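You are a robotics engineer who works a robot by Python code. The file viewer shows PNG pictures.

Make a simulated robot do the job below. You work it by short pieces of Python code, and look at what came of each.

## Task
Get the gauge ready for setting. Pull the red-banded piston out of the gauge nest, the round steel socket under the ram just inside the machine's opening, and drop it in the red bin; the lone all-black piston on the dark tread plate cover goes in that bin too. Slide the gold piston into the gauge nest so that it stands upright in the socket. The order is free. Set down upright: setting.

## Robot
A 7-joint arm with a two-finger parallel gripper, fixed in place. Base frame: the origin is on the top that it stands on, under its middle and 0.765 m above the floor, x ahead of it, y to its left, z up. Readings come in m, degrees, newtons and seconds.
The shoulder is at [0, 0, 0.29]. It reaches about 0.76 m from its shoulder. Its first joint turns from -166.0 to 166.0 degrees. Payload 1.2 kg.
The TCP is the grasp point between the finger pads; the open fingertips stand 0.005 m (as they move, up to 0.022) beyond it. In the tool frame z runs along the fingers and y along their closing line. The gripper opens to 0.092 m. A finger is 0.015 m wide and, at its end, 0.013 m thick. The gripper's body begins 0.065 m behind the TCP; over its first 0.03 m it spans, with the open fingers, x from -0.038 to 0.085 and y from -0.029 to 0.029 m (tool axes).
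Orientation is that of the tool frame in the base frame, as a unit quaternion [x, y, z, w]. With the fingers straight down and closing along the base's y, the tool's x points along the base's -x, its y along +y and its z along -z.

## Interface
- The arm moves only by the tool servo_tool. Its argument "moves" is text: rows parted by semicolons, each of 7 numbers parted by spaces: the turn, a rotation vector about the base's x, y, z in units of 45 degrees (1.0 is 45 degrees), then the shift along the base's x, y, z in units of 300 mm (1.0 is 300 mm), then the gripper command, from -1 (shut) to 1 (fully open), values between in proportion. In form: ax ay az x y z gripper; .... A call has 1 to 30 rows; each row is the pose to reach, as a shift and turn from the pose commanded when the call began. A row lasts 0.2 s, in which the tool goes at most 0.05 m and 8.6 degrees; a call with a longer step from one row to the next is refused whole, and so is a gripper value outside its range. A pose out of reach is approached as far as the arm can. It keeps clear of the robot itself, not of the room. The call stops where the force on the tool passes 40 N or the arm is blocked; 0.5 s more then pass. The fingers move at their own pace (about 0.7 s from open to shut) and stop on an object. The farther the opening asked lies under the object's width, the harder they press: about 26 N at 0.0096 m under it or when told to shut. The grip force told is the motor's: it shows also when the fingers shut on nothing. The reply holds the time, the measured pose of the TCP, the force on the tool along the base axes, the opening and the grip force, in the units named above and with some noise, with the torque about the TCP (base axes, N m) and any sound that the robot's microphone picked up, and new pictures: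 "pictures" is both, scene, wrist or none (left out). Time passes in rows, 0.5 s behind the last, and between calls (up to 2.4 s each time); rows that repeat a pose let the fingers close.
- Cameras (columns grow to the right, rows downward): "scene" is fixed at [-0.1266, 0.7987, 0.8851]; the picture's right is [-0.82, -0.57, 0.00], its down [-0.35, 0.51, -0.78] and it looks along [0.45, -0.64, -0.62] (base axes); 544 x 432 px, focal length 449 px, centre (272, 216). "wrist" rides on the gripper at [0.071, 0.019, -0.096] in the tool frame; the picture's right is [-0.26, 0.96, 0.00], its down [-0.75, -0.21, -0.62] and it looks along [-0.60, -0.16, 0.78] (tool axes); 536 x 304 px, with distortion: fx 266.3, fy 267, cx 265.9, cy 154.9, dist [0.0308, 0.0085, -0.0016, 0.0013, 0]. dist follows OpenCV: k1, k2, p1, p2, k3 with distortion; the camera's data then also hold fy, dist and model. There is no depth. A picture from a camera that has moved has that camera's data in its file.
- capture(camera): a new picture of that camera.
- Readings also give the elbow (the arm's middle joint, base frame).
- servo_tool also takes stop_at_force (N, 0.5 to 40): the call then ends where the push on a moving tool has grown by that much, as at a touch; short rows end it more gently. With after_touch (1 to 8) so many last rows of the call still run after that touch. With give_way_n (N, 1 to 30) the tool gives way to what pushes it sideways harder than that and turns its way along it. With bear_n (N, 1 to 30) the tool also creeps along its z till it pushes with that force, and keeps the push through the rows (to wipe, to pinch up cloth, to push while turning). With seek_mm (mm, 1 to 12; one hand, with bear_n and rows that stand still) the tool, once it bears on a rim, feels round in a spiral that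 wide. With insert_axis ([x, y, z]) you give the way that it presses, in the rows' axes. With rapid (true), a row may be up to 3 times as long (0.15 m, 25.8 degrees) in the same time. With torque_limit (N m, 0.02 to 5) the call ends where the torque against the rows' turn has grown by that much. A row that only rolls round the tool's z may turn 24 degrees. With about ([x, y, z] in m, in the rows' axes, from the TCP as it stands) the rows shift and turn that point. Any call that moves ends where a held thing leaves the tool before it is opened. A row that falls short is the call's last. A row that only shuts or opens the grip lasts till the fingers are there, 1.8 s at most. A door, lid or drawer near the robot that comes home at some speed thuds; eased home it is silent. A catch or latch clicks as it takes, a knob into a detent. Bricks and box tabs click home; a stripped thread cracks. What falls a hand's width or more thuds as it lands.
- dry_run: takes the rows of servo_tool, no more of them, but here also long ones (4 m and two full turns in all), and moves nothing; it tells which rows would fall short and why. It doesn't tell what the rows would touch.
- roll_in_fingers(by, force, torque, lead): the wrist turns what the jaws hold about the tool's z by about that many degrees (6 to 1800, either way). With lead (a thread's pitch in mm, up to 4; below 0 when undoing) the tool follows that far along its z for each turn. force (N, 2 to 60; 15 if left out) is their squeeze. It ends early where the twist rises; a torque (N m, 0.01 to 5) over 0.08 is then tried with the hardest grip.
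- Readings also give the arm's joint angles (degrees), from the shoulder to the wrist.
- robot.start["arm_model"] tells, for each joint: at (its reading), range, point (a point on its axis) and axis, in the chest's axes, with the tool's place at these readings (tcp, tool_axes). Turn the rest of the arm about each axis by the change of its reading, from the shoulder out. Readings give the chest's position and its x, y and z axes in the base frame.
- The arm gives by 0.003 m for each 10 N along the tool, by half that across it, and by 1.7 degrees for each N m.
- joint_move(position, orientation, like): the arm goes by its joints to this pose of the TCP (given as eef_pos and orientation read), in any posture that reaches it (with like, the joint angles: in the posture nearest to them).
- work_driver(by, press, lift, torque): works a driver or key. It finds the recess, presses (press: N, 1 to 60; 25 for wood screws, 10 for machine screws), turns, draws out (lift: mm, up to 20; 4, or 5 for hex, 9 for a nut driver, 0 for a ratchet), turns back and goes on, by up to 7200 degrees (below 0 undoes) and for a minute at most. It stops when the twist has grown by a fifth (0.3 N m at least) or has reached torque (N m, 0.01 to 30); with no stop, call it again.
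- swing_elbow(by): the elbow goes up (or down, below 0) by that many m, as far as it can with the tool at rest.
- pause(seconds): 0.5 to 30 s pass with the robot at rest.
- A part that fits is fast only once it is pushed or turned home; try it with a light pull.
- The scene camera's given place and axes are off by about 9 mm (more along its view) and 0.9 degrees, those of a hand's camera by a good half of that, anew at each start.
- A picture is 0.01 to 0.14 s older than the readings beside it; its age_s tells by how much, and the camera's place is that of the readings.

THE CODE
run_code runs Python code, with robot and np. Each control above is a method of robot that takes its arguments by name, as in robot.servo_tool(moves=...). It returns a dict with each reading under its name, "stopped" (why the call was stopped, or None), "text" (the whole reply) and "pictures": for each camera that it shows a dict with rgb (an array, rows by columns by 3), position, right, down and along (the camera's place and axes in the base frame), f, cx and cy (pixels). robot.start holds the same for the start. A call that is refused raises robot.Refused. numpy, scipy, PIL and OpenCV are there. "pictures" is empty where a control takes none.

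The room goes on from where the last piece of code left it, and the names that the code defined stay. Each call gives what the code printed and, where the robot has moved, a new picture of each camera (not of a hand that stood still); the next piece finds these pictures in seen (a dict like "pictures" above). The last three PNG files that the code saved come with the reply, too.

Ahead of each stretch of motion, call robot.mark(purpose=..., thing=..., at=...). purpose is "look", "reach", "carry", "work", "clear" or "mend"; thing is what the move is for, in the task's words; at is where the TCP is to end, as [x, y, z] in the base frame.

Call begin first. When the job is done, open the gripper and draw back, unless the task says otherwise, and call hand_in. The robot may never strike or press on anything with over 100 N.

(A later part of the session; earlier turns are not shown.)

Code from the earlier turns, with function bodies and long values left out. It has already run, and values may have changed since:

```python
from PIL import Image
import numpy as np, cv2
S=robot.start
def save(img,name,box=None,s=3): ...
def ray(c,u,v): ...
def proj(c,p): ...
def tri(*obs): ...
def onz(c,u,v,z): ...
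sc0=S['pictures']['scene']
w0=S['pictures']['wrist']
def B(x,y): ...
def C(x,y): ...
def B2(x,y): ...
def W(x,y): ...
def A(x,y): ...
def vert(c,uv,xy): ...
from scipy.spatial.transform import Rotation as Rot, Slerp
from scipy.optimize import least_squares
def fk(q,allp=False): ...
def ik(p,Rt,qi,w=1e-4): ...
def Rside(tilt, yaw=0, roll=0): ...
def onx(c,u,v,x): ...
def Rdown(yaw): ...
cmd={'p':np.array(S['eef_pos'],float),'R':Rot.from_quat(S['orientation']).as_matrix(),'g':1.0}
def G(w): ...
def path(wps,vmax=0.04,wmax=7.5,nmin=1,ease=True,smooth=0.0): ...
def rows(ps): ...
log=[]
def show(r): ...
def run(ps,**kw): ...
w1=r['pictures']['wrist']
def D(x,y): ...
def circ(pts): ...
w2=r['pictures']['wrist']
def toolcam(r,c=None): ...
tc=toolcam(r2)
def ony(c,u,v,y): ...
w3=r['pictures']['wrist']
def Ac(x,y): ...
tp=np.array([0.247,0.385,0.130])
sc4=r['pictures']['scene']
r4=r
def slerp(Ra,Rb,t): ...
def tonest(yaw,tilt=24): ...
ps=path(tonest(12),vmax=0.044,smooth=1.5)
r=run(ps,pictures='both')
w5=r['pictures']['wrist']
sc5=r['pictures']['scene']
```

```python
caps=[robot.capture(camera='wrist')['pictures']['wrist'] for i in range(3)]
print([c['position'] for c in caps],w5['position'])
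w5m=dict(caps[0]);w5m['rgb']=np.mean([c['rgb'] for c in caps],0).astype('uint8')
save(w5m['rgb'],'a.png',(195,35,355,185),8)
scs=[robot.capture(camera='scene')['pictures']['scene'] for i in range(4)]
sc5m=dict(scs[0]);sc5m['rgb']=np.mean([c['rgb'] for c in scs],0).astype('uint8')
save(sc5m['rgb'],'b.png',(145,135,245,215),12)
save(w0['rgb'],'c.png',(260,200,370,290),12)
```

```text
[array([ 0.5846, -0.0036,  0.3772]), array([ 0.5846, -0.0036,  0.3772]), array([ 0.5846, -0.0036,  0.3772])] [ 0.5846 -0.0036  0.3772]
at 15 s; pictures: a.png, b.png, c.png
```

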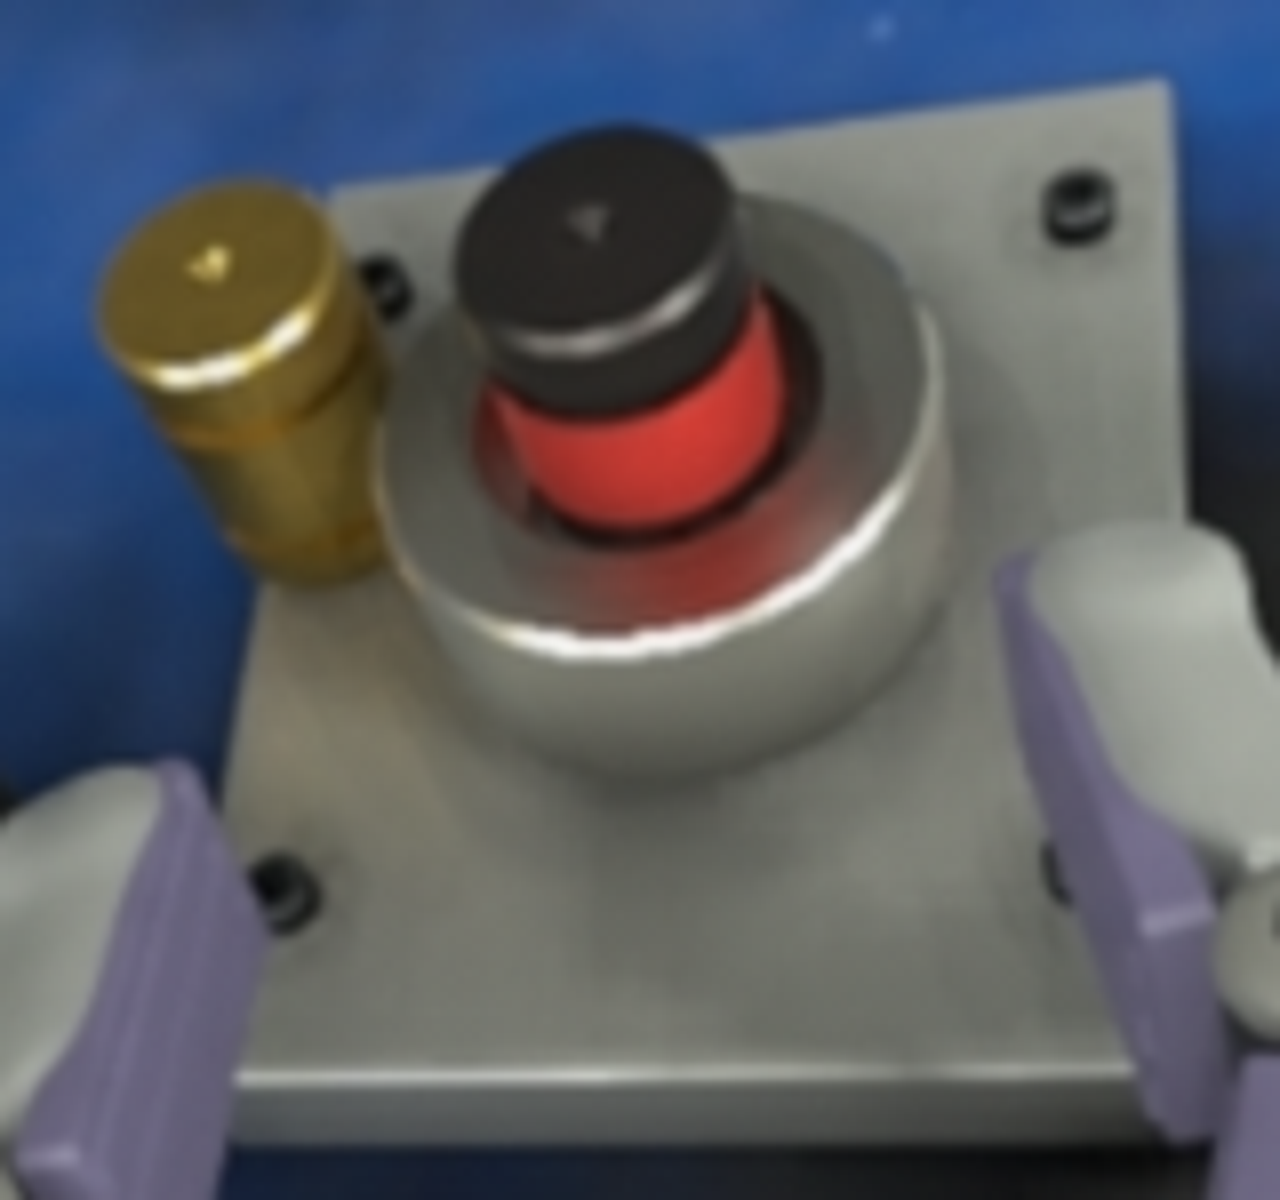

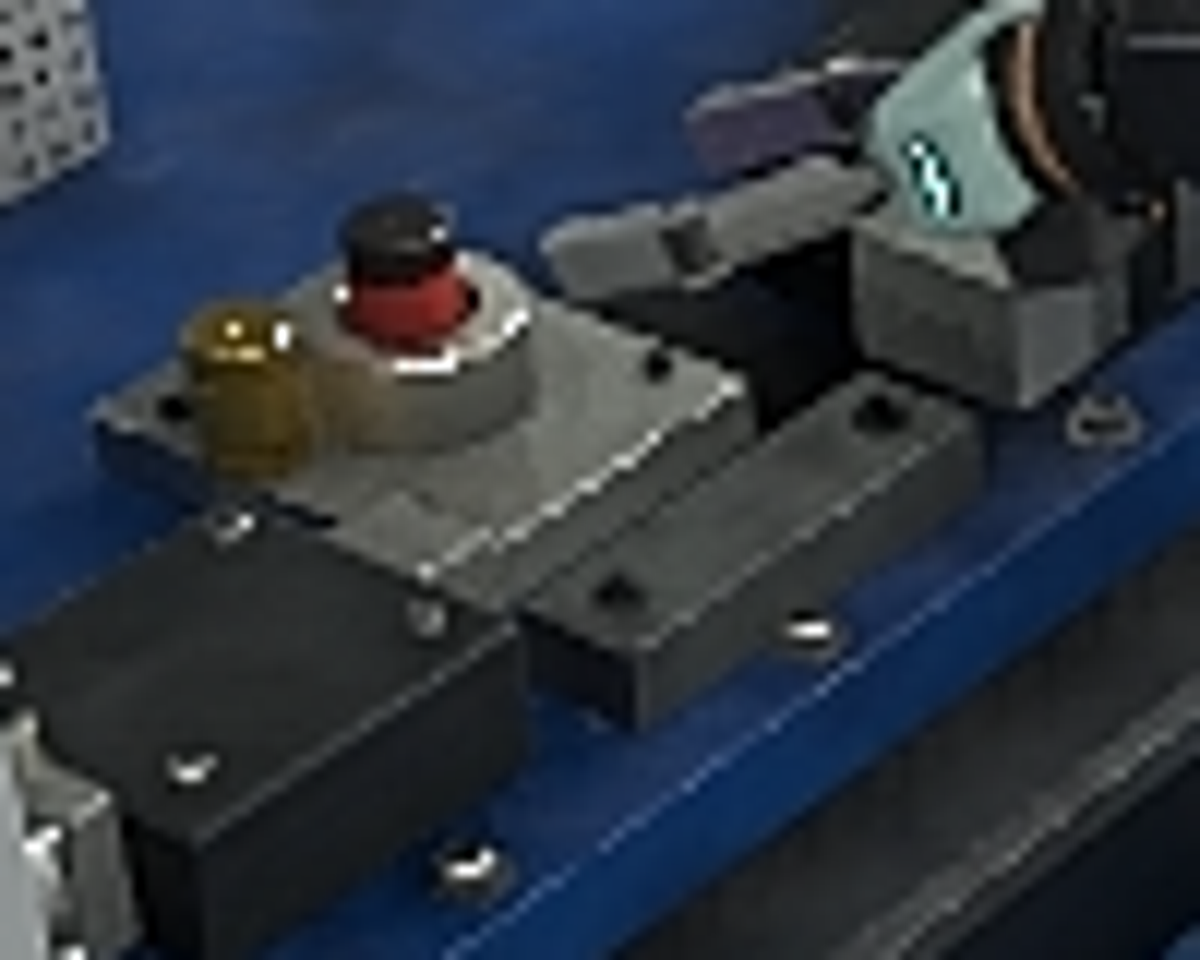

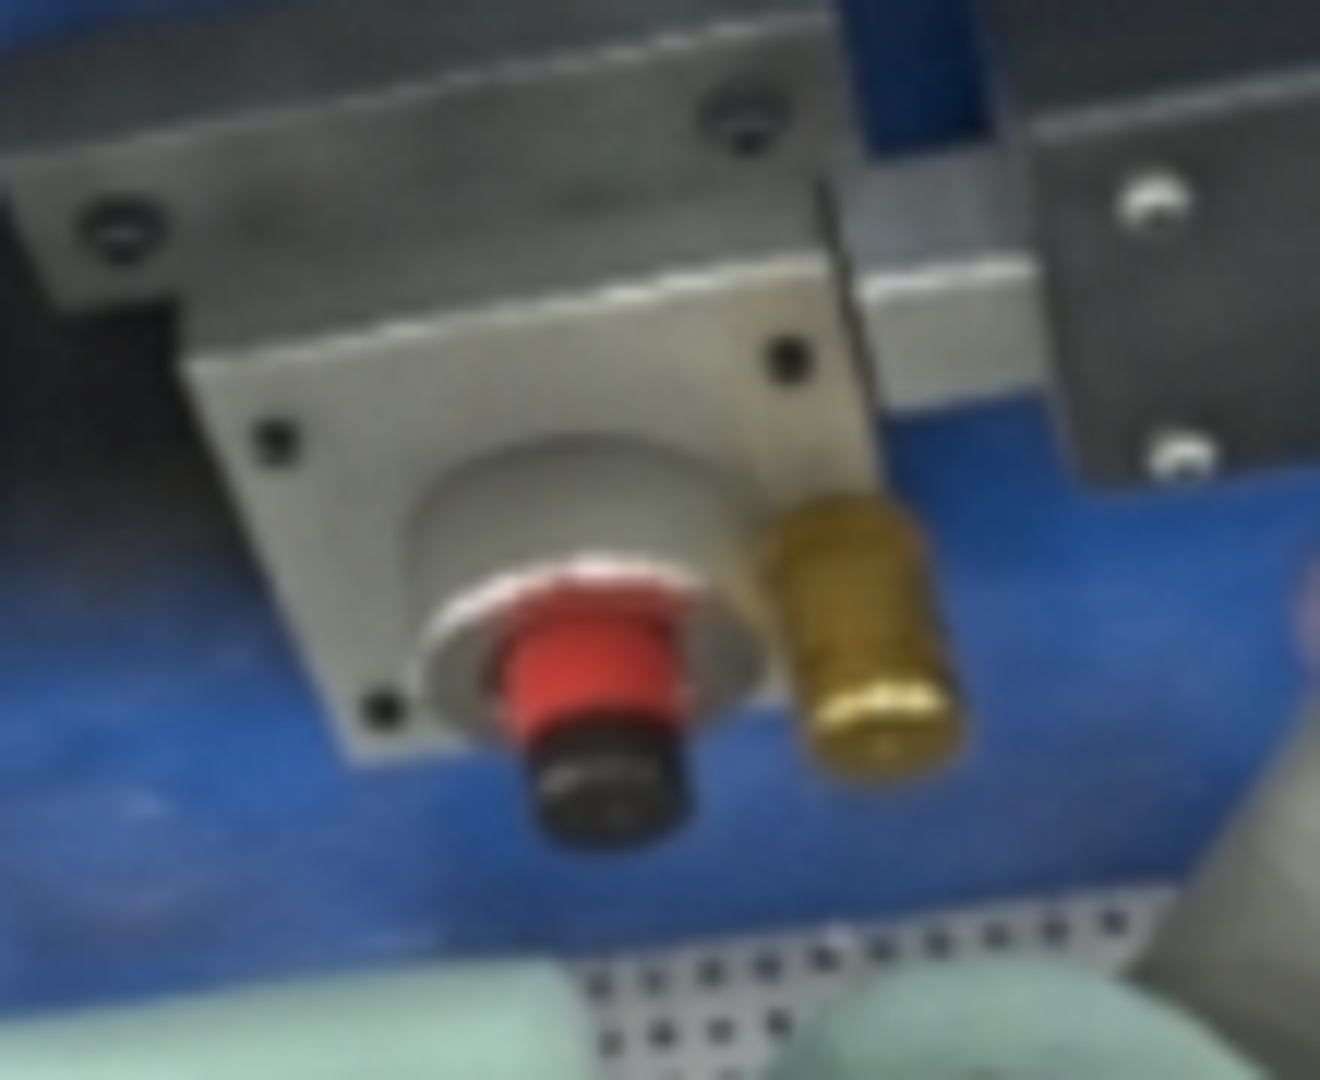

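```python
def Z(ox,oy,s): return lambda x,y:(ox+(x+.5)/s-.5,oy+(y+.5)/s-.5)
E=Z(145,135,12);F=Z(260,200,12);H=Z(195,35,8);J=Z(140,85,5)
TC_R=np.c_[tc['right'],tc['down'],tc['along']]
tcs=[toolcam(r) for r in log if r['pictures'].get('wrist')]+[toolcam(S)]
print(np.mean([t['position'] for t in tcs],0),np.std([t['position'] for t in tcs],0))
TC_R=Rot.from_matrix(np.mean([np.c_[t['right'],t['down'],t['along']] for t in tcs],0)).as_matrix();TC_P=np.array([0.071,0.019,-0.096])
views={'sc':sc0,'w0':w0,'w1':w1,'w2':w2,'w3':w3,'w5':w5}
obs={
'redtop':{'sc':E(396,228),'w0':F(612,803),'w5':H(596,230)},
'goldtop':{'sc':E(240,331),'w0':F(886,738),'w5':H(215,274)},
'bNR':{'sc':E(658,365),'w0':F(275,440)},
'bNL':{'w0':F(789,359),'w5':H(287,893)},
'bFR':{'w0':F(383,710),'w5':H(1079,208)},
'bFL':{'sc':E(175,407),'w5':H(383,288)},
'cFR':{'w0':F(350,768),'w5':H(1168,80)},
'cFL':{'sc':E(88,412),'w5':H(333,187)},
'cNR':{'sc':E(748,385),'w0':F(183,368)},
'blk1':{'sc':E(427,613),'w0':F(1155,205),'w5':W(342,511)},
'blk2':{'sc':E(234,526),'w0':F(1183,462),'w5':W(400,327)},
'blk3':{'sc':E(190,768),'w5':W(142,508)},
'scr1':{'sc':E(812,632),'w0':C(406,208),'w5':W(661,664),'w1':W(368,712),'w2':W(424,737)},
'scr2':{'sc':E(472,868),'w0':C(803,135),'w5':W(332,634)},
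'scr0':{'sc':E(1101,422),'w0':C(42,281),'w5':W(1115,705),'w1':W(153,658),'w2':W(214,672)},
'cvFL':{'sc':B2(150,458),'w0':W(899,118),'w1':W(783,607)},
'cvFR':{'sc':B2(500,140),'w0':W(346,267),'w1':W(83,318),'w2':W(308,350),'w3':(107,166)},
'cvNL':{'sc':B2(573,652),'w1':W(1208,305)},
'blacktop':{'w1':D(330,478),'w2':W(666,299),'sc':(335.7,191.5)},
}
fing=[(0.0596,0,{('tip',1,-1):J(343,250),('tip',-1,-1):J(401,365),('base',1,-1):J(257,497),('base',-1,-1):J(332,615),('tip',1,1):J(951,105),('tip',-1,1):J(970,230),('base',1,1):J(1063,328),('base',-1,1):J(1075,462),('cap',1,-1):J(142,546),('cap',1,1):J(1204,326)}),
(0.0259,1,{('base',1,-1):J(467,412),('base',-1,-1):J(528,535),('base',1,1):J(813,335),('base',-1,1):J(848,463),('cap',1,-1):J(360,457),('cap',1,1):J(932,335),('tip',1,1):J(765,125),('tip',1,-1):J(514,185)})]
def toolpose(c):
    Rc=Rot.from_matrix(np.c_[c['right'],c['down'],c['along']]).as_matrix();R=Rc@TC_R.T
    return np.array(c['position'])-R@TC_P,R
def mk(c,p,Rc):
    d=dict(c);d.update(position=p,right=Rc[:,0],down=Rc[:,1],along=Rc[:,2]);return d
def wfix(c,m,n=np.zeros(6)):
    p,R=toolpose(c);R=Rot.from_rotvec(n[3:]).as_matrix()@R;p=p+n[:3]
    return mk(c,p+R@(TC_P+m[:3]),R@Rot.from_rotvec(m[3:]).as_matrix()@TC_R)
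def tfix(m): return mk(w0,TC_P+m[:3],Rot.from_rotvec(m[3:]).as_matrix()@TC_R)
def sfix(m): return mk(sc0,sc0['position']+m[:3],Rot.from_rotvec(m[3:]).as_matrix()@np.c_[sc0['right'],sc0['down'],sc0['along']])
def bundle(verbose=True):
    names=list(obs);wv=[v for v in views if v!='sc']
    P0=np.array([tri(*[(views[v],*uv) for v,uv in obs[n].items()])[0] for n in names])
    f0=np.array([0.0075,0.036,0.017,0.0215,0.012,0.009,0.041,0.0])
    x0=np.r_[np.zeros(12+6*len(wv)),f0,P0.ravel()]
    k=12+6*len(wv)
    def cams(x):
        cs={'sc':sfix(x[6:12])}
        for i,v in enumerate(wv): cs[v]=wfix(views[v],x[:6],x[12+6*i:18+6*i])
        return cs
    def f(x,pr=False):
        cs=cams(x);res=[x[:3]/0.003,x[3:6]/0.006,x[6:9]/0.006,x[9:12]/0.01]
        for i in range(len(wv)): res+=[x[12+6*i:15+6*i]/0.0008,x[15+6*i:18+6*i]/0.002]
        fp=x[k:k+8];res.append((fp-f0)/np.array([.0005,.005,.004,.001,.004,.004,.01,.0007]))
        t=tfix(x[:6])
        for op,j,d in fing:
            for (kind,sx,sy),uv in d.items():
                zt=fp[2+j]
                p={'tip':[sx*fp[0],sy*(op/2+fp[7]),zt],'base':[sx*fp[0],sy*(op/2+fp[7]),zt-fp[1]],'cap':[fp[4],sy*(op/2+fp[5]),zt-fp[6]]}[kind]
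                e=proj(t,p)-uv;res.append(e/(0.6 if kind=='cap' else 1.2))
                if pr: print(op,kind,sx,sy,e.round(1))
        P=x[k+8:].reshape(-1,3)
        for n,p in zip(names,P):
            es=[proj(cs[v],p)-uv for v,uv in obs[n].items()];res+=[e/0.5 for e in es]
            if pr: print(n,p.round(4),[e.round(1).tolist() for e in es])
        return np.concatenate(res)
    r=least_squares(f,x0,loss='soft_l1',x_scale=0.001)
    if verbose:
        f(r.x,True);print('wrist',r.x[:3].round(4),np.degrees(r.x[3:6]).round(2),'scene',r.x[6:9].round(4),np.degrees(r.x[9:12]).round(2),'fing',r.x[k:k+8].round(4))
        print(r.x[12:k].reshape(-1,6).round(4))
    return r.x[:6],cams(r.x),dict(zip(names,r.x[k+8:].reshape(-1,3)))
MW,CS,PTS=bundle()
```

```text
[ 0.07056452  0.01912095 -0.09504482] [0.00096899 0.00036251 0.00057588]
0.0596 tip 1 -1 [-0.8  0.3]
0.0596 tip -1 -1 [-1.5 -0.8]
0.0596 base 1 -1 [ 2. -0.]
0.0596 base -1 -1 [ 1.6 -0.4]
0.0596 tip 1 1 [ 2. -1.]
0.0596 tip -1 1 [ 1.6 -0.3]
0.0596 base 1 1 [-1.3  0.4]
0.0596 base -1 1 [-0.9  1.9]
0.0596 cap 1 -1 [0.  0.2]
0.0596 cap 1 1 [-0.4  0.1]
0.0259 base 1 -1 [ 1.5 -0.3]
0.0259 base -1 -1 [ 0.5 -0.6]
0.0259 base 1 1 [0.4 0.3]
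0.0259 base -1 1 [-0.2  1.2]
0.0259 cap 1 -1 [-0.2  0. ]
0.0259 cap 1 1 [ 0.1 -0.2]
0.0259 tip 1 1 [ 2.  -1.4]
0.0259 tip 1 -1 [-2.1 -0. ]
redtop [0.7249 0.0437 0.2401] [[-0.3, -0.1], [0.1, 0.3], [0.1, 0.1]]
goldtop [0.7353 0.086  0.2301] [[-0.3, -0.3], [0.1, 0.1], [0.1, 0.1]]
bNR [0.6838 0.0031 0.1956] [[0.1, 0.2], [-0.0, 0.1]]
bNL [0.6842 0.084  0.1955] [[-0.2, -0.1], [-0.1, -0.0]]
bFR [0.7642 0.0033 0.1962] [[0.1, 0.0], [0.0, 0.0]]
bFL [0.7646 0.0837 0.1962] [[0.1, 0.2], [-0.0, -0.1]]
cFR [ 0.7814 -0.0064  0.196 ] [[0.1, 0.0], [0.0, 0.0]]
cFL [0.7847 0.0939 0.1935] [[-0.0, -0.0], [0.0, 0.0]]
cNR [ 0.6648 -0.007   0.1928] [[-0.1, -0.2], [-0.0, -0.1]]
blk1 [0.6275 0.1363 0.2204] [[0.2, 0.0], [-0.1, -0.1], [-0.1, -0.1]]
blk2 [0.6876 0.1358 0.2201] [[0.0, 0.0], [-0.4, -0.4], [-0.2, -0.2]]
blk3 [0.6274 0.2071 0.2203] [[0.3, 0.2], [-0.0, -0.1]]
scr1 [0.5964 0.051  0.179 ] [[-0.2, 0.2], [0.1, 0.3], [0.1, 0.1], [0.4, 0.0], [-0.3, -0.0]]
scr2 [0.5978 0.1619 0.1788] [[-0.1, 0.2], [0.2, 0.4], [0.1, 0.2]]
scr0 [ 0.5966 -0.0598  0.1794] [[0.5, -0.1], [0.0, 0.0], [-0.0, -0.1], [-0.2, -0.2], [0.2, 0.2]]
cvFL [0.3678 0.163  0.1941] [[-0.3, -0.1], [0.1, -1.2], [-1.1, 0.2]]
cvFR [ 0.367  -0.1063  0.197 ] [[0.1, -0.4], [0.0, 0.1], [0.0, 0.1], [0.0, -0.0], [0.0, -0.1]]
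cvNL [0.1782 0.1629 0.1951] [[-0.4, -0.1], [0.0, -0.1]]
blacktop [ 0.2728 -0.0567  0.2323] [[-0.0, -0.1], [-0.0, 0.1], [0.3, 0.3]]
wrist [ 0.0006 -0.0025  0.0022] [-0.29 -0.    0.28] scene [0.0045 0.0018 0.0002] [-0.36 -0.06 -0.04] fing [0.0072 0.0342 0.0158 0.0209 0.0091 0.0092 0.0391 0.0009]
[[-0.0004  0.0005  0.0004  0.0002 -0.0006  0.0008]
 [ 0.0002 -0.0014 -0.0002 -0.0003  0.0003 -0.0008]
 [ 0.0008  0.0003  0.0004  0.0002 -0.0004  0.    ]
 [-0.0004 -0.0001 -0.0004  0.0001  0.0003 -0.0002]
 [-0.0002 -0.     -0.0001  0.0003  0.0002 -0.    ]]
at 15 s; pictures: none, as the robot has not moved
```

```python
c5=CS['w5']
def cfit(c,px,z,Zf): return circ(np.array([onz(c,*Zf(*q),z) for q in px]))
ring_top=[(378,470),(400,560),(490,630),(610,652),(740,625),(860,545),(930,430),(935,340),(890,252),(800,205)]
ring_bot=[(450,665),(540,745),(660,775),(800,735),(900,640),(950,520)]
bore=[(472,440),(490,500),(550,540),(640,550),(740,510),(805,440),(824,380),(810,320),(775,285)]
redt=[(456,270),(480,325),(570,350),(660,325),(725,262),(738,205),(705,150),(630,123),(540,150),(478,205)]
goldt=[(98,310),(125,362),(195,378),(275,345),(330,285),(340,235),(305,192),(245,177),(170,200),(115,255)]
for z in (0.212,0.215,0.218,0.221): print(z,'ring',cfit(c5,ring_top,z,H),'bore',cfit(c5,bore,z,H))
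print('ring bottom',cfit(c5,ring_bot,0.1935,H))
print('red',cfit(c5,redt,0.2395,H),'gold',cfit(c5,goldt,0.2295,H))
print('gold base',onz(c5,*H(320,585),0.1935))
def overlay(c,circles,box,s,name,img=None):
    im=np.array(Image.fromarray(c['rgb'] if img is None else img).crop(box).resize(((box[2]-box[0])*s,(box[3]-box[1])*s),Image.BICUBIC))
    for (x,y,z,rad,col) in circles:
        for a in np.linspace(0,2*np.pi,48,endpoint=False):
            u,v=proj(c,[x+rad*np.cos(a),y+rad*np.sin(a),z]);cv2.circle(im,(int((u-box[0]+.5)*s),int((v-box[1]+.5)*s)),2,col,-1)
    Image.fromarray(im).save(name)
print('valve',[onz(c5,*W(*q),z) for z in (0.22,0.23) for q in [(1003,408),(1036,650),(1105,176),(1195,590)]])
print('grey',tri((CS['sc'],*E(1020,292)),(c5,*W(1036,650))), tri((CS['sc'],*E(852,222)),(c5,*W(1003,408))))
print('valve blk',tri((CS['sc'],*B(520,622)),(c5,*W(1103,176))))
print('bar',tri((CS['w0'],*F(838,8)),(CS['sc'],*E(638,650))))
print('blk',tri((CS['sc'],*E(518,622)),(c5,*W(388,562))))
```

```text
0.212 ring (array([0.7287, 0.0453, 0.0289]), np.float64(0.0004)) bore (array([0.73  , 0.0459, 0.0183]), np.float64(0.0003))
0.215 ring (array([0.7262, 0.0445, 0.0284]), np.float64(0.0004)) bore (array([0.7274, 0.0451, 0.018 ]), np.float64(0.0002))
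0.218 ring (array([0.7235, 0.0436, 0.0279]), np.float64(0.0004)) bore (array([0.7248, 0.0442, 0.0177]), np.float64(0.0003))
0.221 ring (array([0.7209, 0.0428, 0.0273]), np.float64(0.0004)) bore (array([0.7221, 0.0434, 0.0173]), np.float64(0.0002))
ring bottom (array([0.7258, 0.0453, 0.0282]), np.float64(0.0007))
red (array([0.725 , 0.0439, 0.0128]), np.float64(0.0003)) gold (array([0.7359, 0.0863, 0.0128]), np.float64(0.0003))
gold base [0.7243 0.0868 0.1935]
valve [array([ 0.6554, -0.0364,  0.22  ]), array([ 0.603 , -0.0359,  0.22  ]), array([ 0.7204, -0.0672,  0.22  ]), array([ 0.6162, -0.0648,  0.22  ]), array([ 0.651 , -0.0342,  0.23  ]), array([ 0.6019, -0.0337,  0.23  ]), array([ 0.7118, -0.063 ,  0.23  ]), array([ 0.6143, -0.0608,  0.23  ])]
grey (array([ 0.6017, -0.0352,  0.226 ]), [0.0008, 0.0008]) (array([ 0.6515, -0.0344,  0.2288]), [0.0, 0.0])
valve blk (array([ 0.7128, -0.0634,  0.2283]), [0.0005, 0.0005])
bar (array([0.6007, 0.1013, 0.2009]), [0.0005, 0.0005])
blk (array([0.6153, 0.1219, 0.2146]), [0.0004, 0.0004])
at 15 s; pictures: none, as the robot has not moved
```

```python
off=toolpose(w5)[0]-cmd['p'];print('off',off.round(4))
Rr=Rside(22,16);Gp=np.array([0.7248,0.0438,0.2315]);Tr=Gp-0.013*Rr[:,2]-off
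ps=path([(Tr-0.026*Rr[:,2],Rr,G(0.036))],vmax=0.02)
print(robot.dry_run(moves=rows(ps+[(Tr,Rr,0),(Tr+[0,0,0.04],Rr,0)]))['text'])
robot.mark(purpose='reach',thing='red-banded piston',at=Tr.round(3).tolist())
r=run(ps,pictures='both')
w6=r['pictures']['wrist'];sc6=r['pictures']['scene'];r6=r
c6=wfix(w6,MW)
overlay(c6,[(0.725,0.0439,0.2395,0.0128,(0,255,0)),(0.7359,0.0863,0.2295,0.0128,(0,255,0)),(0.7245,0.0438,0.2172,0.028,(0,255,255))],(140,40,380,240),5,'a.png')
save(sc6['rgb'],'b.png',(145,115,285,215),8)
print('off',(toolpose(w6)[0]-cmd['p']).round(4))
```

```text
off [ 0.0005 -0.0011 -0.0016]
every row is in reach
{'stopped': None, 'clock': 17.2, 'eef_pos': [0.6909, 0.0344, 0.247], 'orientation': [0.821, 0.117, 0.554, -0.077], 'contact_force': [-0.4, 0.2, 0.5], 'torque': [0.01, -0.02, 0.02], 'opening': 0.0357, 'grasp_force': 0.0, 'joint angles': [-15.1, 65.9, -48.4, 55.3, -35.1, -17.7, -154.2]}
["joints allow a turn about the tool's z of: [360.0, -140.0]"]
meas-cmd [ 0.0013 -0.0005 -0.0007] [-0.18 -0.05  0.1 ]
off [ 0.0007 -0.     -0.0012]
at 17 s; pictures: scene, wrist, a.png, b.png
```

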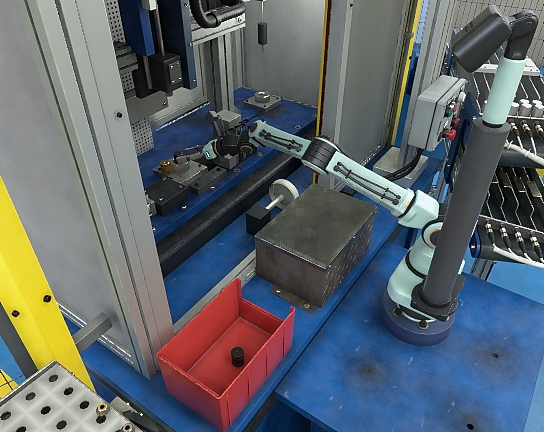

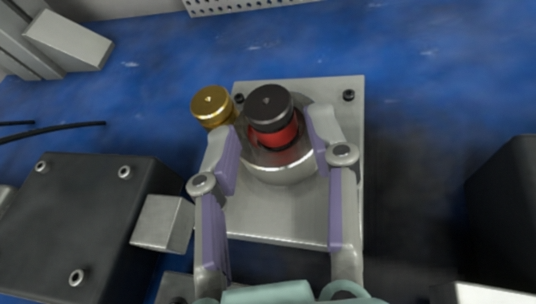

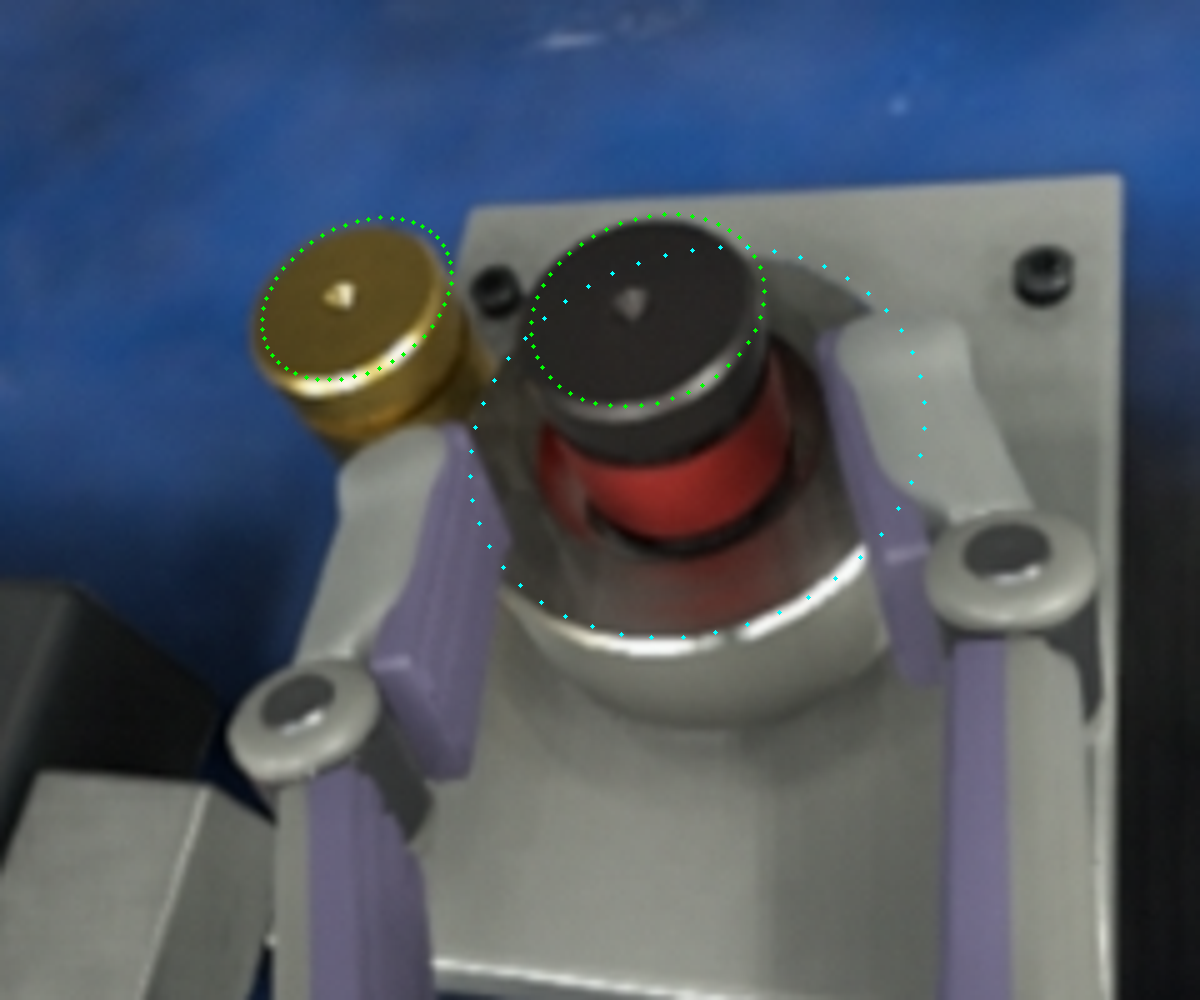

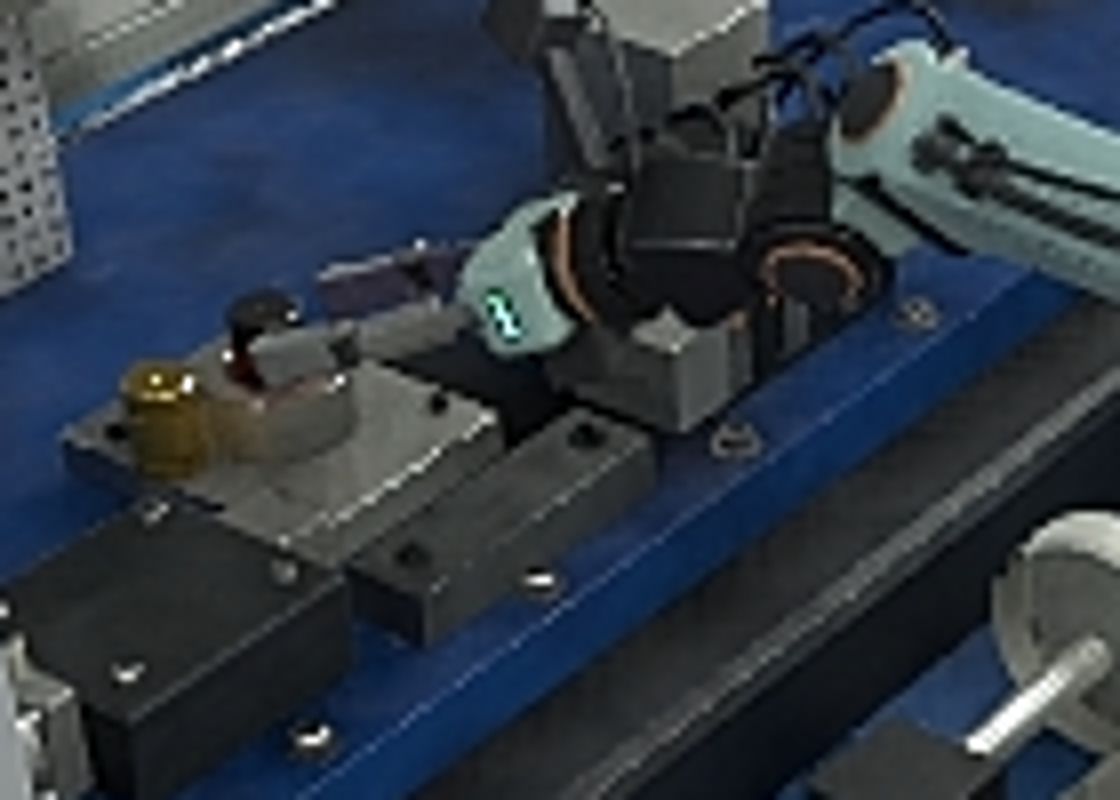

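```python
K6=Z(140,40,5)
views['w6']=w6
for n,uv in {'redtop':(640,310),'goldtop':(346,303),'bFR':(1043,275),'bFL':(497,291),'cFR':(1121,176),'cFL':(470,208)}.items(): obs[n]['w6']=K6(*uv)
MW,CS,PTS=bundle(False)
for n in('redtop','goldtop','bFR','bFL','bNL','bNR'): print(n,PTS[n].round(4))
def truetool(c):
    t=tfix(MW);Rt=np.c_[t['right'],t['down'],t['along']];R=np.c_[c['right'],c['down'],c['along']]@Rt.T
    return c['position']-R@t['position'],R
p6,R6=truetool(CS['w6']);off=p6-cmd['p'];print('off',off.round(4))
print('red in tool',(R6.T@(np.r_[PTS['redtop'][:2],0.2315]-p6)).round(4))
Gp=np.r_[PTS['redtop'][:2],PTS['redtop'][2]-0.0085];Tr=Gp-0.013*Rr[:,2]-off
robot.mark(purpose='reach',thing='red-banded piston',at=Tr.round(3).tolist())
r=run(path([(Tr,Rr,G(0.036))],vmax=0.012),stop_at_force=5,pictures='wrist')
save(r['pictures']['wrist']['rgb'],'b.png',(140,40,380,240),4)
if r['stopped'] is None:
    r=run([(Tr,Rr,-1)],pictures='both')
    w7=r['pictures']['wrist'];r7=r
    save(w7['rgb'],'a.png',(140,40,380,240),5)
```

```text
redtop [0.7239 0.0437 0.2407]
goldtop [0.734  0.086  0.2308]
bFR [0.7635 0.0035 0.1965]
bFL [0.7629 0.0838 0.1975]
bNL [0.6833 0.084  0.1961]
bNR [0.6826 0.0032 0.1964]
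off [ 0.0012 -0.0002 -0.0014]
red in tool [-0.0009  0.0005  0.0373]
{'stopped': None, 'clock': 18.8, 'eef_pos': [0.711, 0.039, 0.2373], 'orientation': [0.821, 0.117, 0.553, -0.077], 'contact_force': [0.2, 0.3, 0.4], 'torque': [0.02, 0.01, 0.01], 'opening': 0.0357, 'grasp_force': 0.1, 'joint angles': [-10.8, 71.7, -46.5, 41.6, -32.6, -12.4, -149.5]}
["joints allow a turn about the tool's z of: [360.0, -140.0]"]
meas-cmd [-0.0001 -0.0016 -0.0012] [-0.19  0.05  0.11]
{'stopped': None, 'clock': 19.5, 'eef_pos': [0.7109, 0.0392, 0.2378], 'orientation': [0.821, 0.117, 0.554, -0.077], 'contact_force': [0.3, 0.2, 1.3], 'torque': [0.0, 0.02, -0.03], 'opening': 0.0254, 'grasp_force': 26.0, 'joint angles': [-10.9, 71.6, -46.5, 41.7, -32.5, -12.5, -149.5]}
['mean force: [0.17, 0.17, 0.21]', "joints allow a turn about the tool's z of: [360.0, -140.0]"]
meas-cmd [-0.0002 -0.0014 -0.0007] [-0.18 -0.05  0.1 ]
at 20 s; pictures: scene, wrist, b.png, a.png
```

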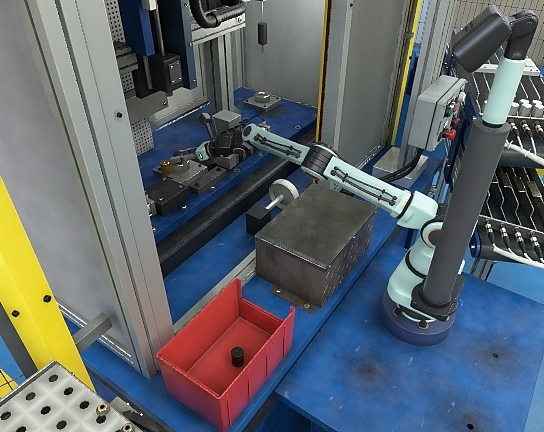

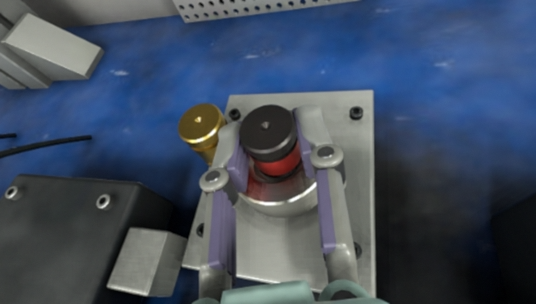

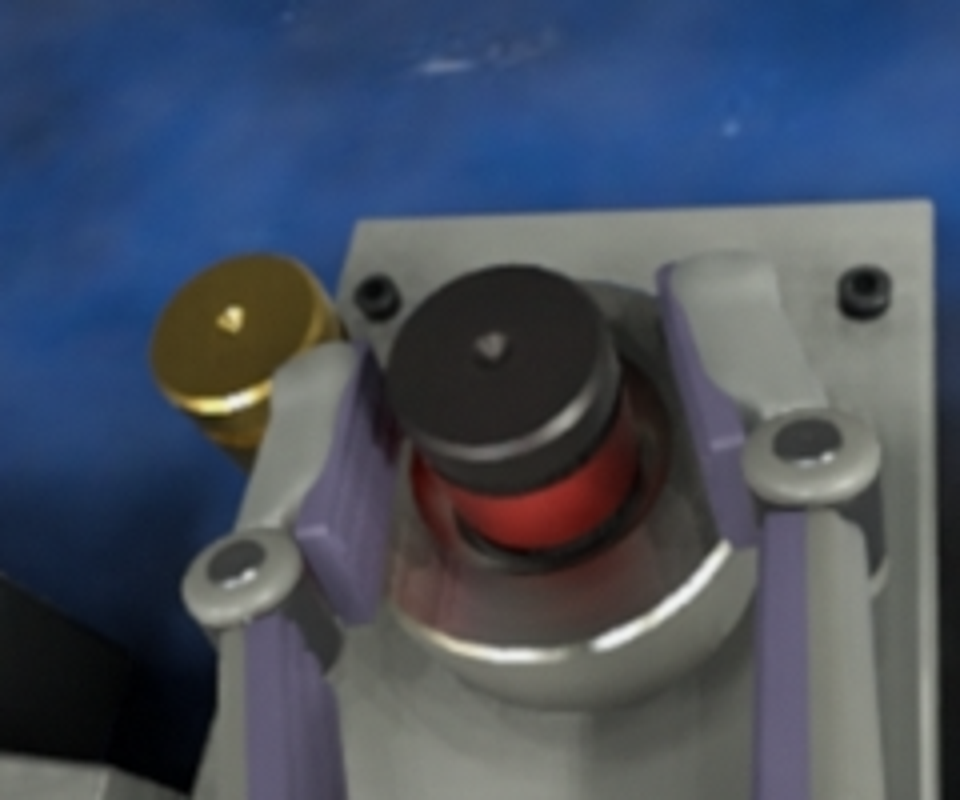

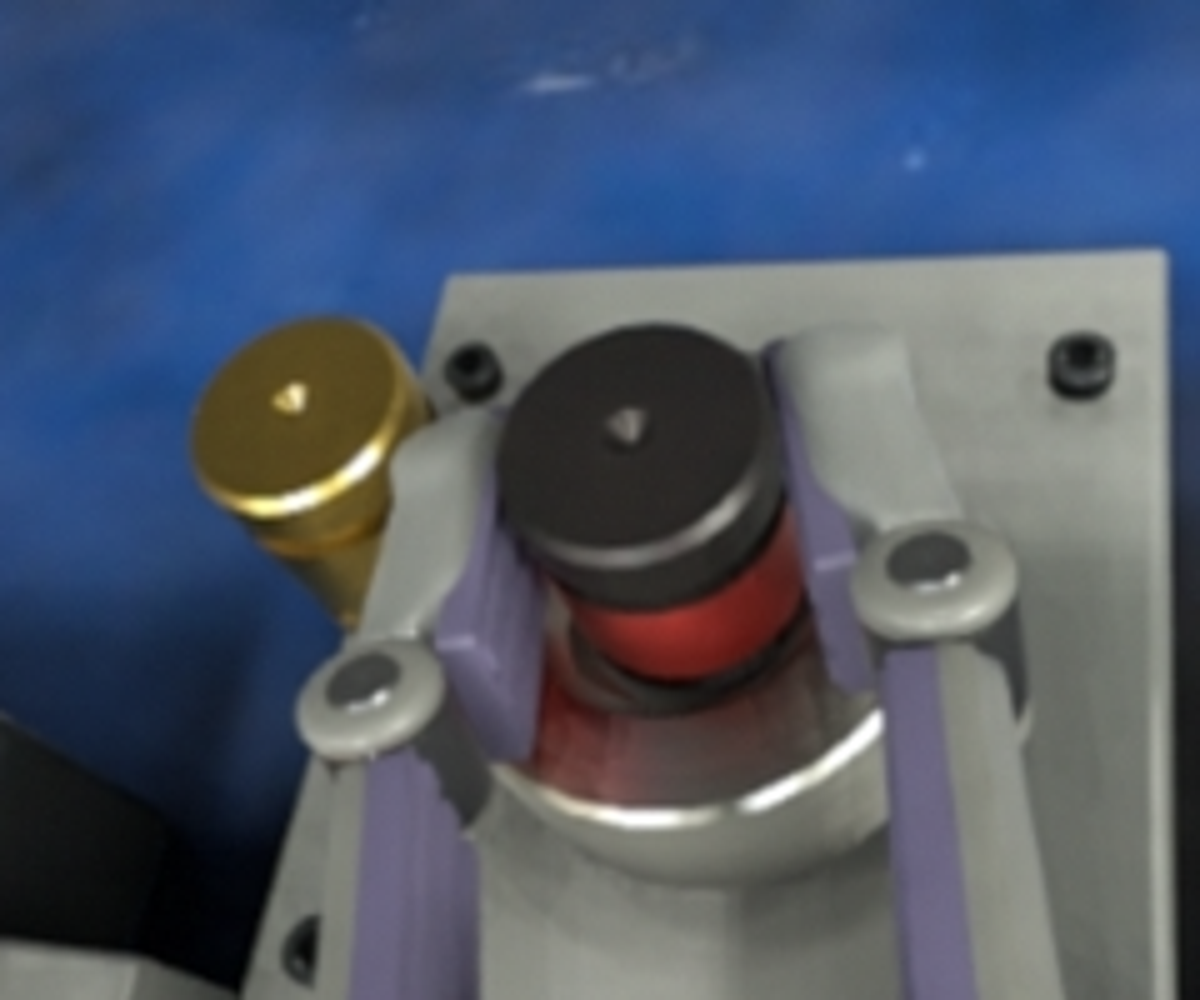

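```python
up=cmd['p']+[0,0,0.032]
robot.mark(purpose='work',thing='red-banded piston',at=up.round(3).tolist())
r=run(path([(up,Rr,-1)],vmax=0.012),pictures='both')
w8=r['pictures']['wrist'];r8=r
save(w8['rgb'],'a.png',(140,40,380,240),5)
save(r['pictures']['scene']['rgb'],'b.png',(145,105,285,205),8)
```

```text
{'stopped': None, 'clock': 20.9, 'eef_pos': [0.7103, 0.0392, 0.2681], 'orientation': [0.821, 0.117, 0.553, -0.077], 'contact_force': [-0.2, 0.7, -2.1], 'torque': [0.03, -0.02, -0.01], 'opening': 0.0254, 'grasp_force': 26.1, 'joint angles': [-10.2, 69.0, -47.2, 39.5, -34.8, -9.0, -148.2]}
["joints allow a turn about the tool's z of: [360.0, -130.0]"]
meas-cmd [-0.0008 -0.0014 -0.0024] [-0.19  0.05  0.11]
at 21 s; pictures: scene, wrist, a.png, b.png
```

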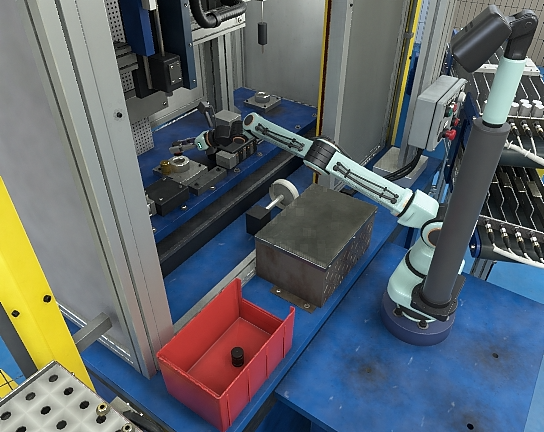

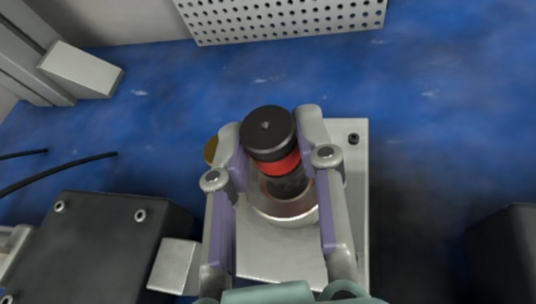

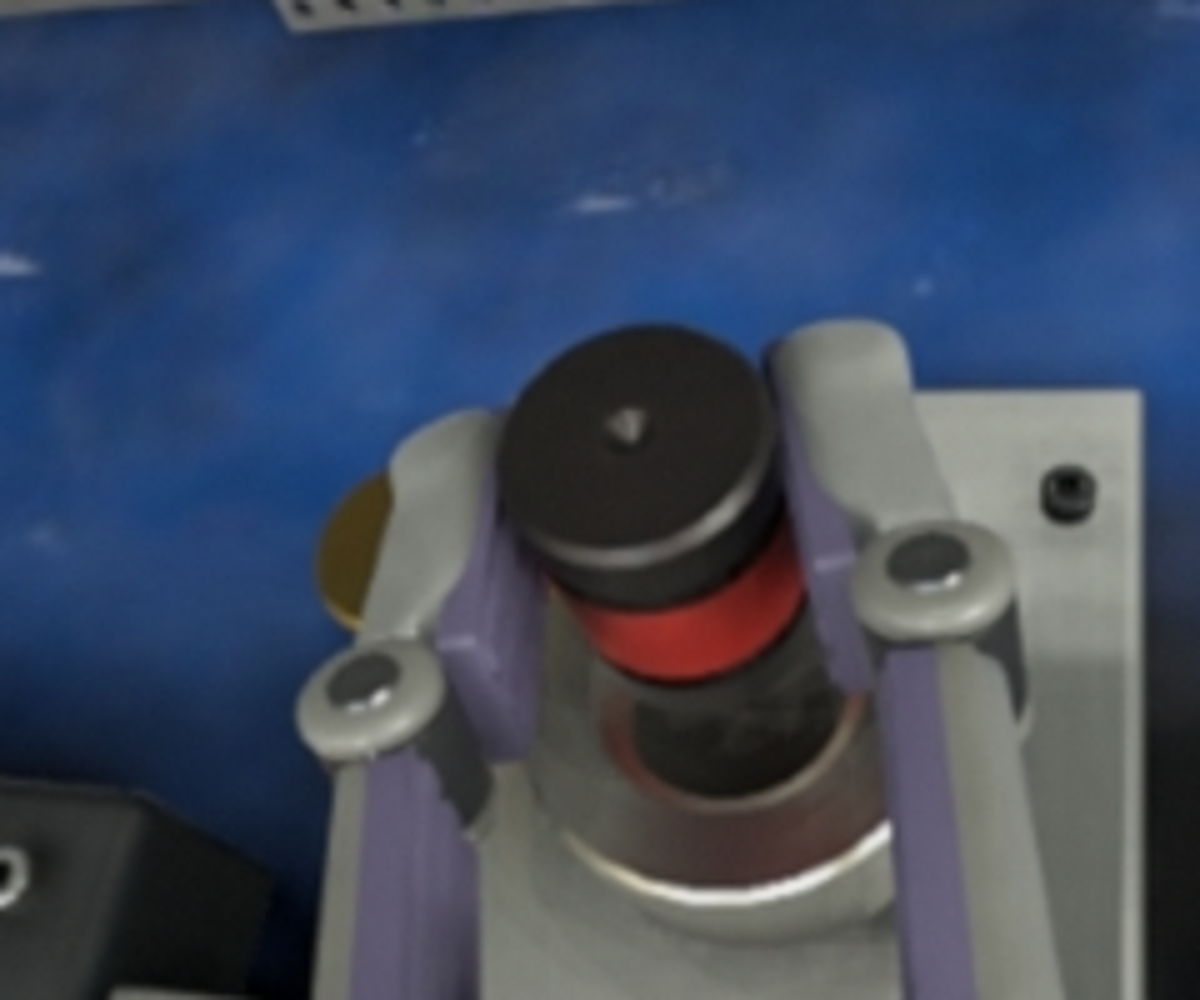

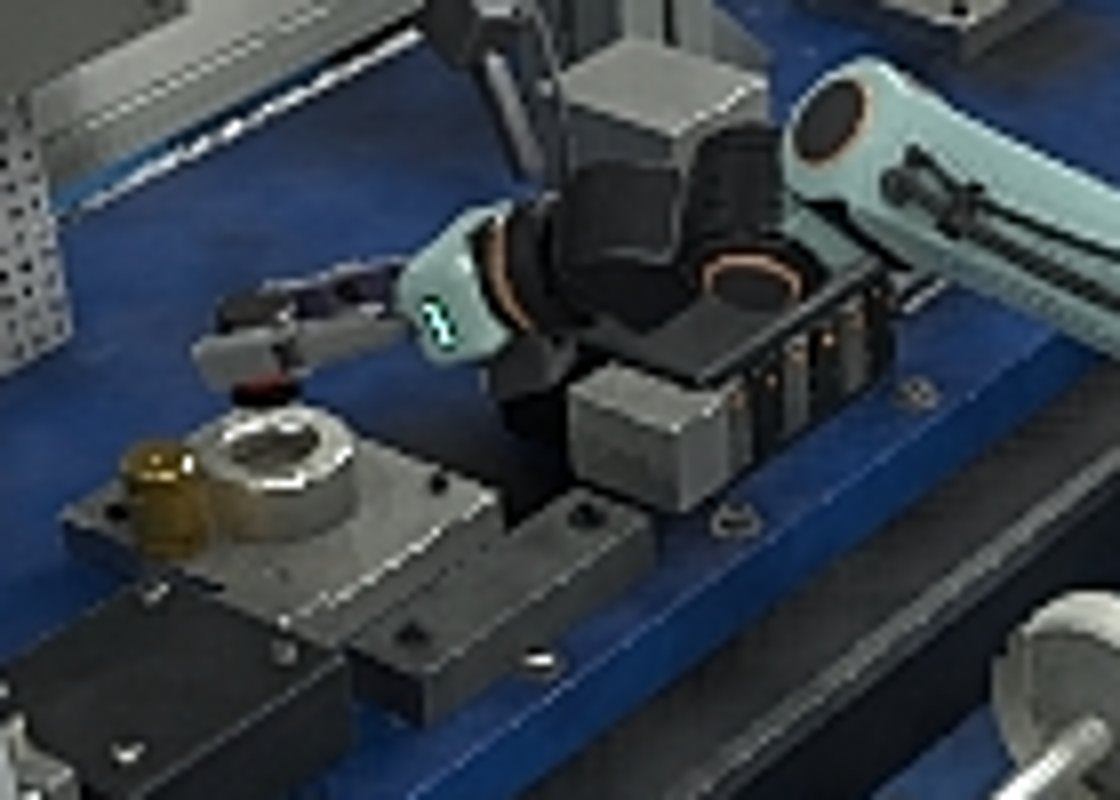

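```python
Rb=Rdown(120);tp=np.array([0.252,0.425,0.130])
ps=path([([0.635,0.03,0.288],Rr,-1),([0.50,0.07,0.32],slerp(Rr,Rb,0.22),-1),([0.33,0.23,0.315],slerp(Rr,Rb,0.68),-1),([0.253,0.41,0.26],Rb,-1),(tp,Rb,-1)],vmax=0.042,smooth=1.5)
d=robot.dry_run(moves=rows(ps))['text'];print(len(ps),d)
for p,R,g in ps: print(p.round(3),'wrist',(p-0.196*R[:,2]).round(2),'cam',(p+R@TC_P).round(2))
if d.startswith('every row'):
    robot.mark(purpose='carry',thing='red-banded piston',at=tp.tolist())
    r=run(ps,pictures='both');r9=r
    save(r['pictures']['scene']['rgb'],'a.png',(120,200,340,432),4)
```

```text
21 every row is in reach
[0.689 0.038 0.276] wrist [ 0.51 -0.01  0.35] cam [0.63 0.   0.38]
[0.65  0.036 0.285] wrist [ 0.47 -0.01  0.36] cam [0.59 0.   0.39]
[0.61  0.04  0.294] wrist [ 0.44 -0.    0.37] cam [0.56 0.01 0.4 ]
[0.572 0.049 0.303] wrist [0.4  0.02 0.4 ] cam [0.53 0.01 0.41]
[0.534 0.062 0.311] wrist [0.37 0.04 0.41] cam [0.49 0.03 0.42]
[0.5   0.079 0.316] wrist [0.34 0.06 0.43] cam [0.46 0.04 0.43]
[0.469 0.1   0.319] wrist [0.32 0.09 0.45] cam [0.44 0.06 0.43]
[0.441 0.126 0.318] wrist [0.3  0.13 0.46] cam [0.42 0.09 0.43]
[0.413 0.152 0.317] wrist [0.29 0.16 0.47] cam [0.4  0.11 0.43]
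[0.385 0.178 0.317] wrist [0.28 0.19 0.48] cam [0.38 0.13 0.43]
[0.359 0.205 0.315] wrist [0.27 0.22 0.49] cam [0.36 0.16 0.43]
[0.335 0.234 0.311] wrist [0.26 0.25 0.49] cam [0.34 0.18 0.42]
[0.315 0.267 0.303] wrist [0.25 0.28 0.49] cam [0.32 0.21 0.41]
[0.299 0.303 0.293] wrist [0.25 0.32 0.48] cam [0.31 0.24 0.4 ]
[0.283 0.34  0.282] wrist [0.25 0.35 0.48] cam [0.3  0.28 0.38]
[0.269 0.373 0.268] wrist [0.25 0.38 0.46] cam [0.29 0.31 0.37]
[0.259 0.398 0.245] wrist [0.26 0.4  0.44] cam [0.28 0.33 0.34]
[0.254 0.413 0.214] wrist [0.25 0.41 0.41] cam [0.27 0.34 0.31]
[0.252 0.42  0.175] wrist [0.25 0.42 0.37] cam [0.27 0.35 0.27]
[0.252 0.423 0.144] wrist [0.25 0.42 0.34] cam [0.27 0.35 0.24]
[0.252 0.425 0.13 ] wrist [0.25 0.42 0.33] cam [0.27 0.35 0.23]
{'stopped': None, 'clock': 25.7, 'eef_pos': [0.2538, 0.4235, 0.1293], 'orientation': [0.866, -0.5, 0.0, 0.002], 'contact_force': [0.3, 0.0, -1.3], 'torque': [-0.02, -0.02, -0.01], 'opening': 0.0254, 'grasp_force': 26.5, 'joint angles': [-61.5, 52.9, -6.2, 68.8, -9.5, 58.2, -54.2]}
["joints allow a turn about the tool's z of: [290.0, -170.0]"]
meas-cmd [ 0.0018 -0.0015 -0.0007] [-0.2   0.11 -0.  ]
at 26 s; pictures: scene, wrist, a.png
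```

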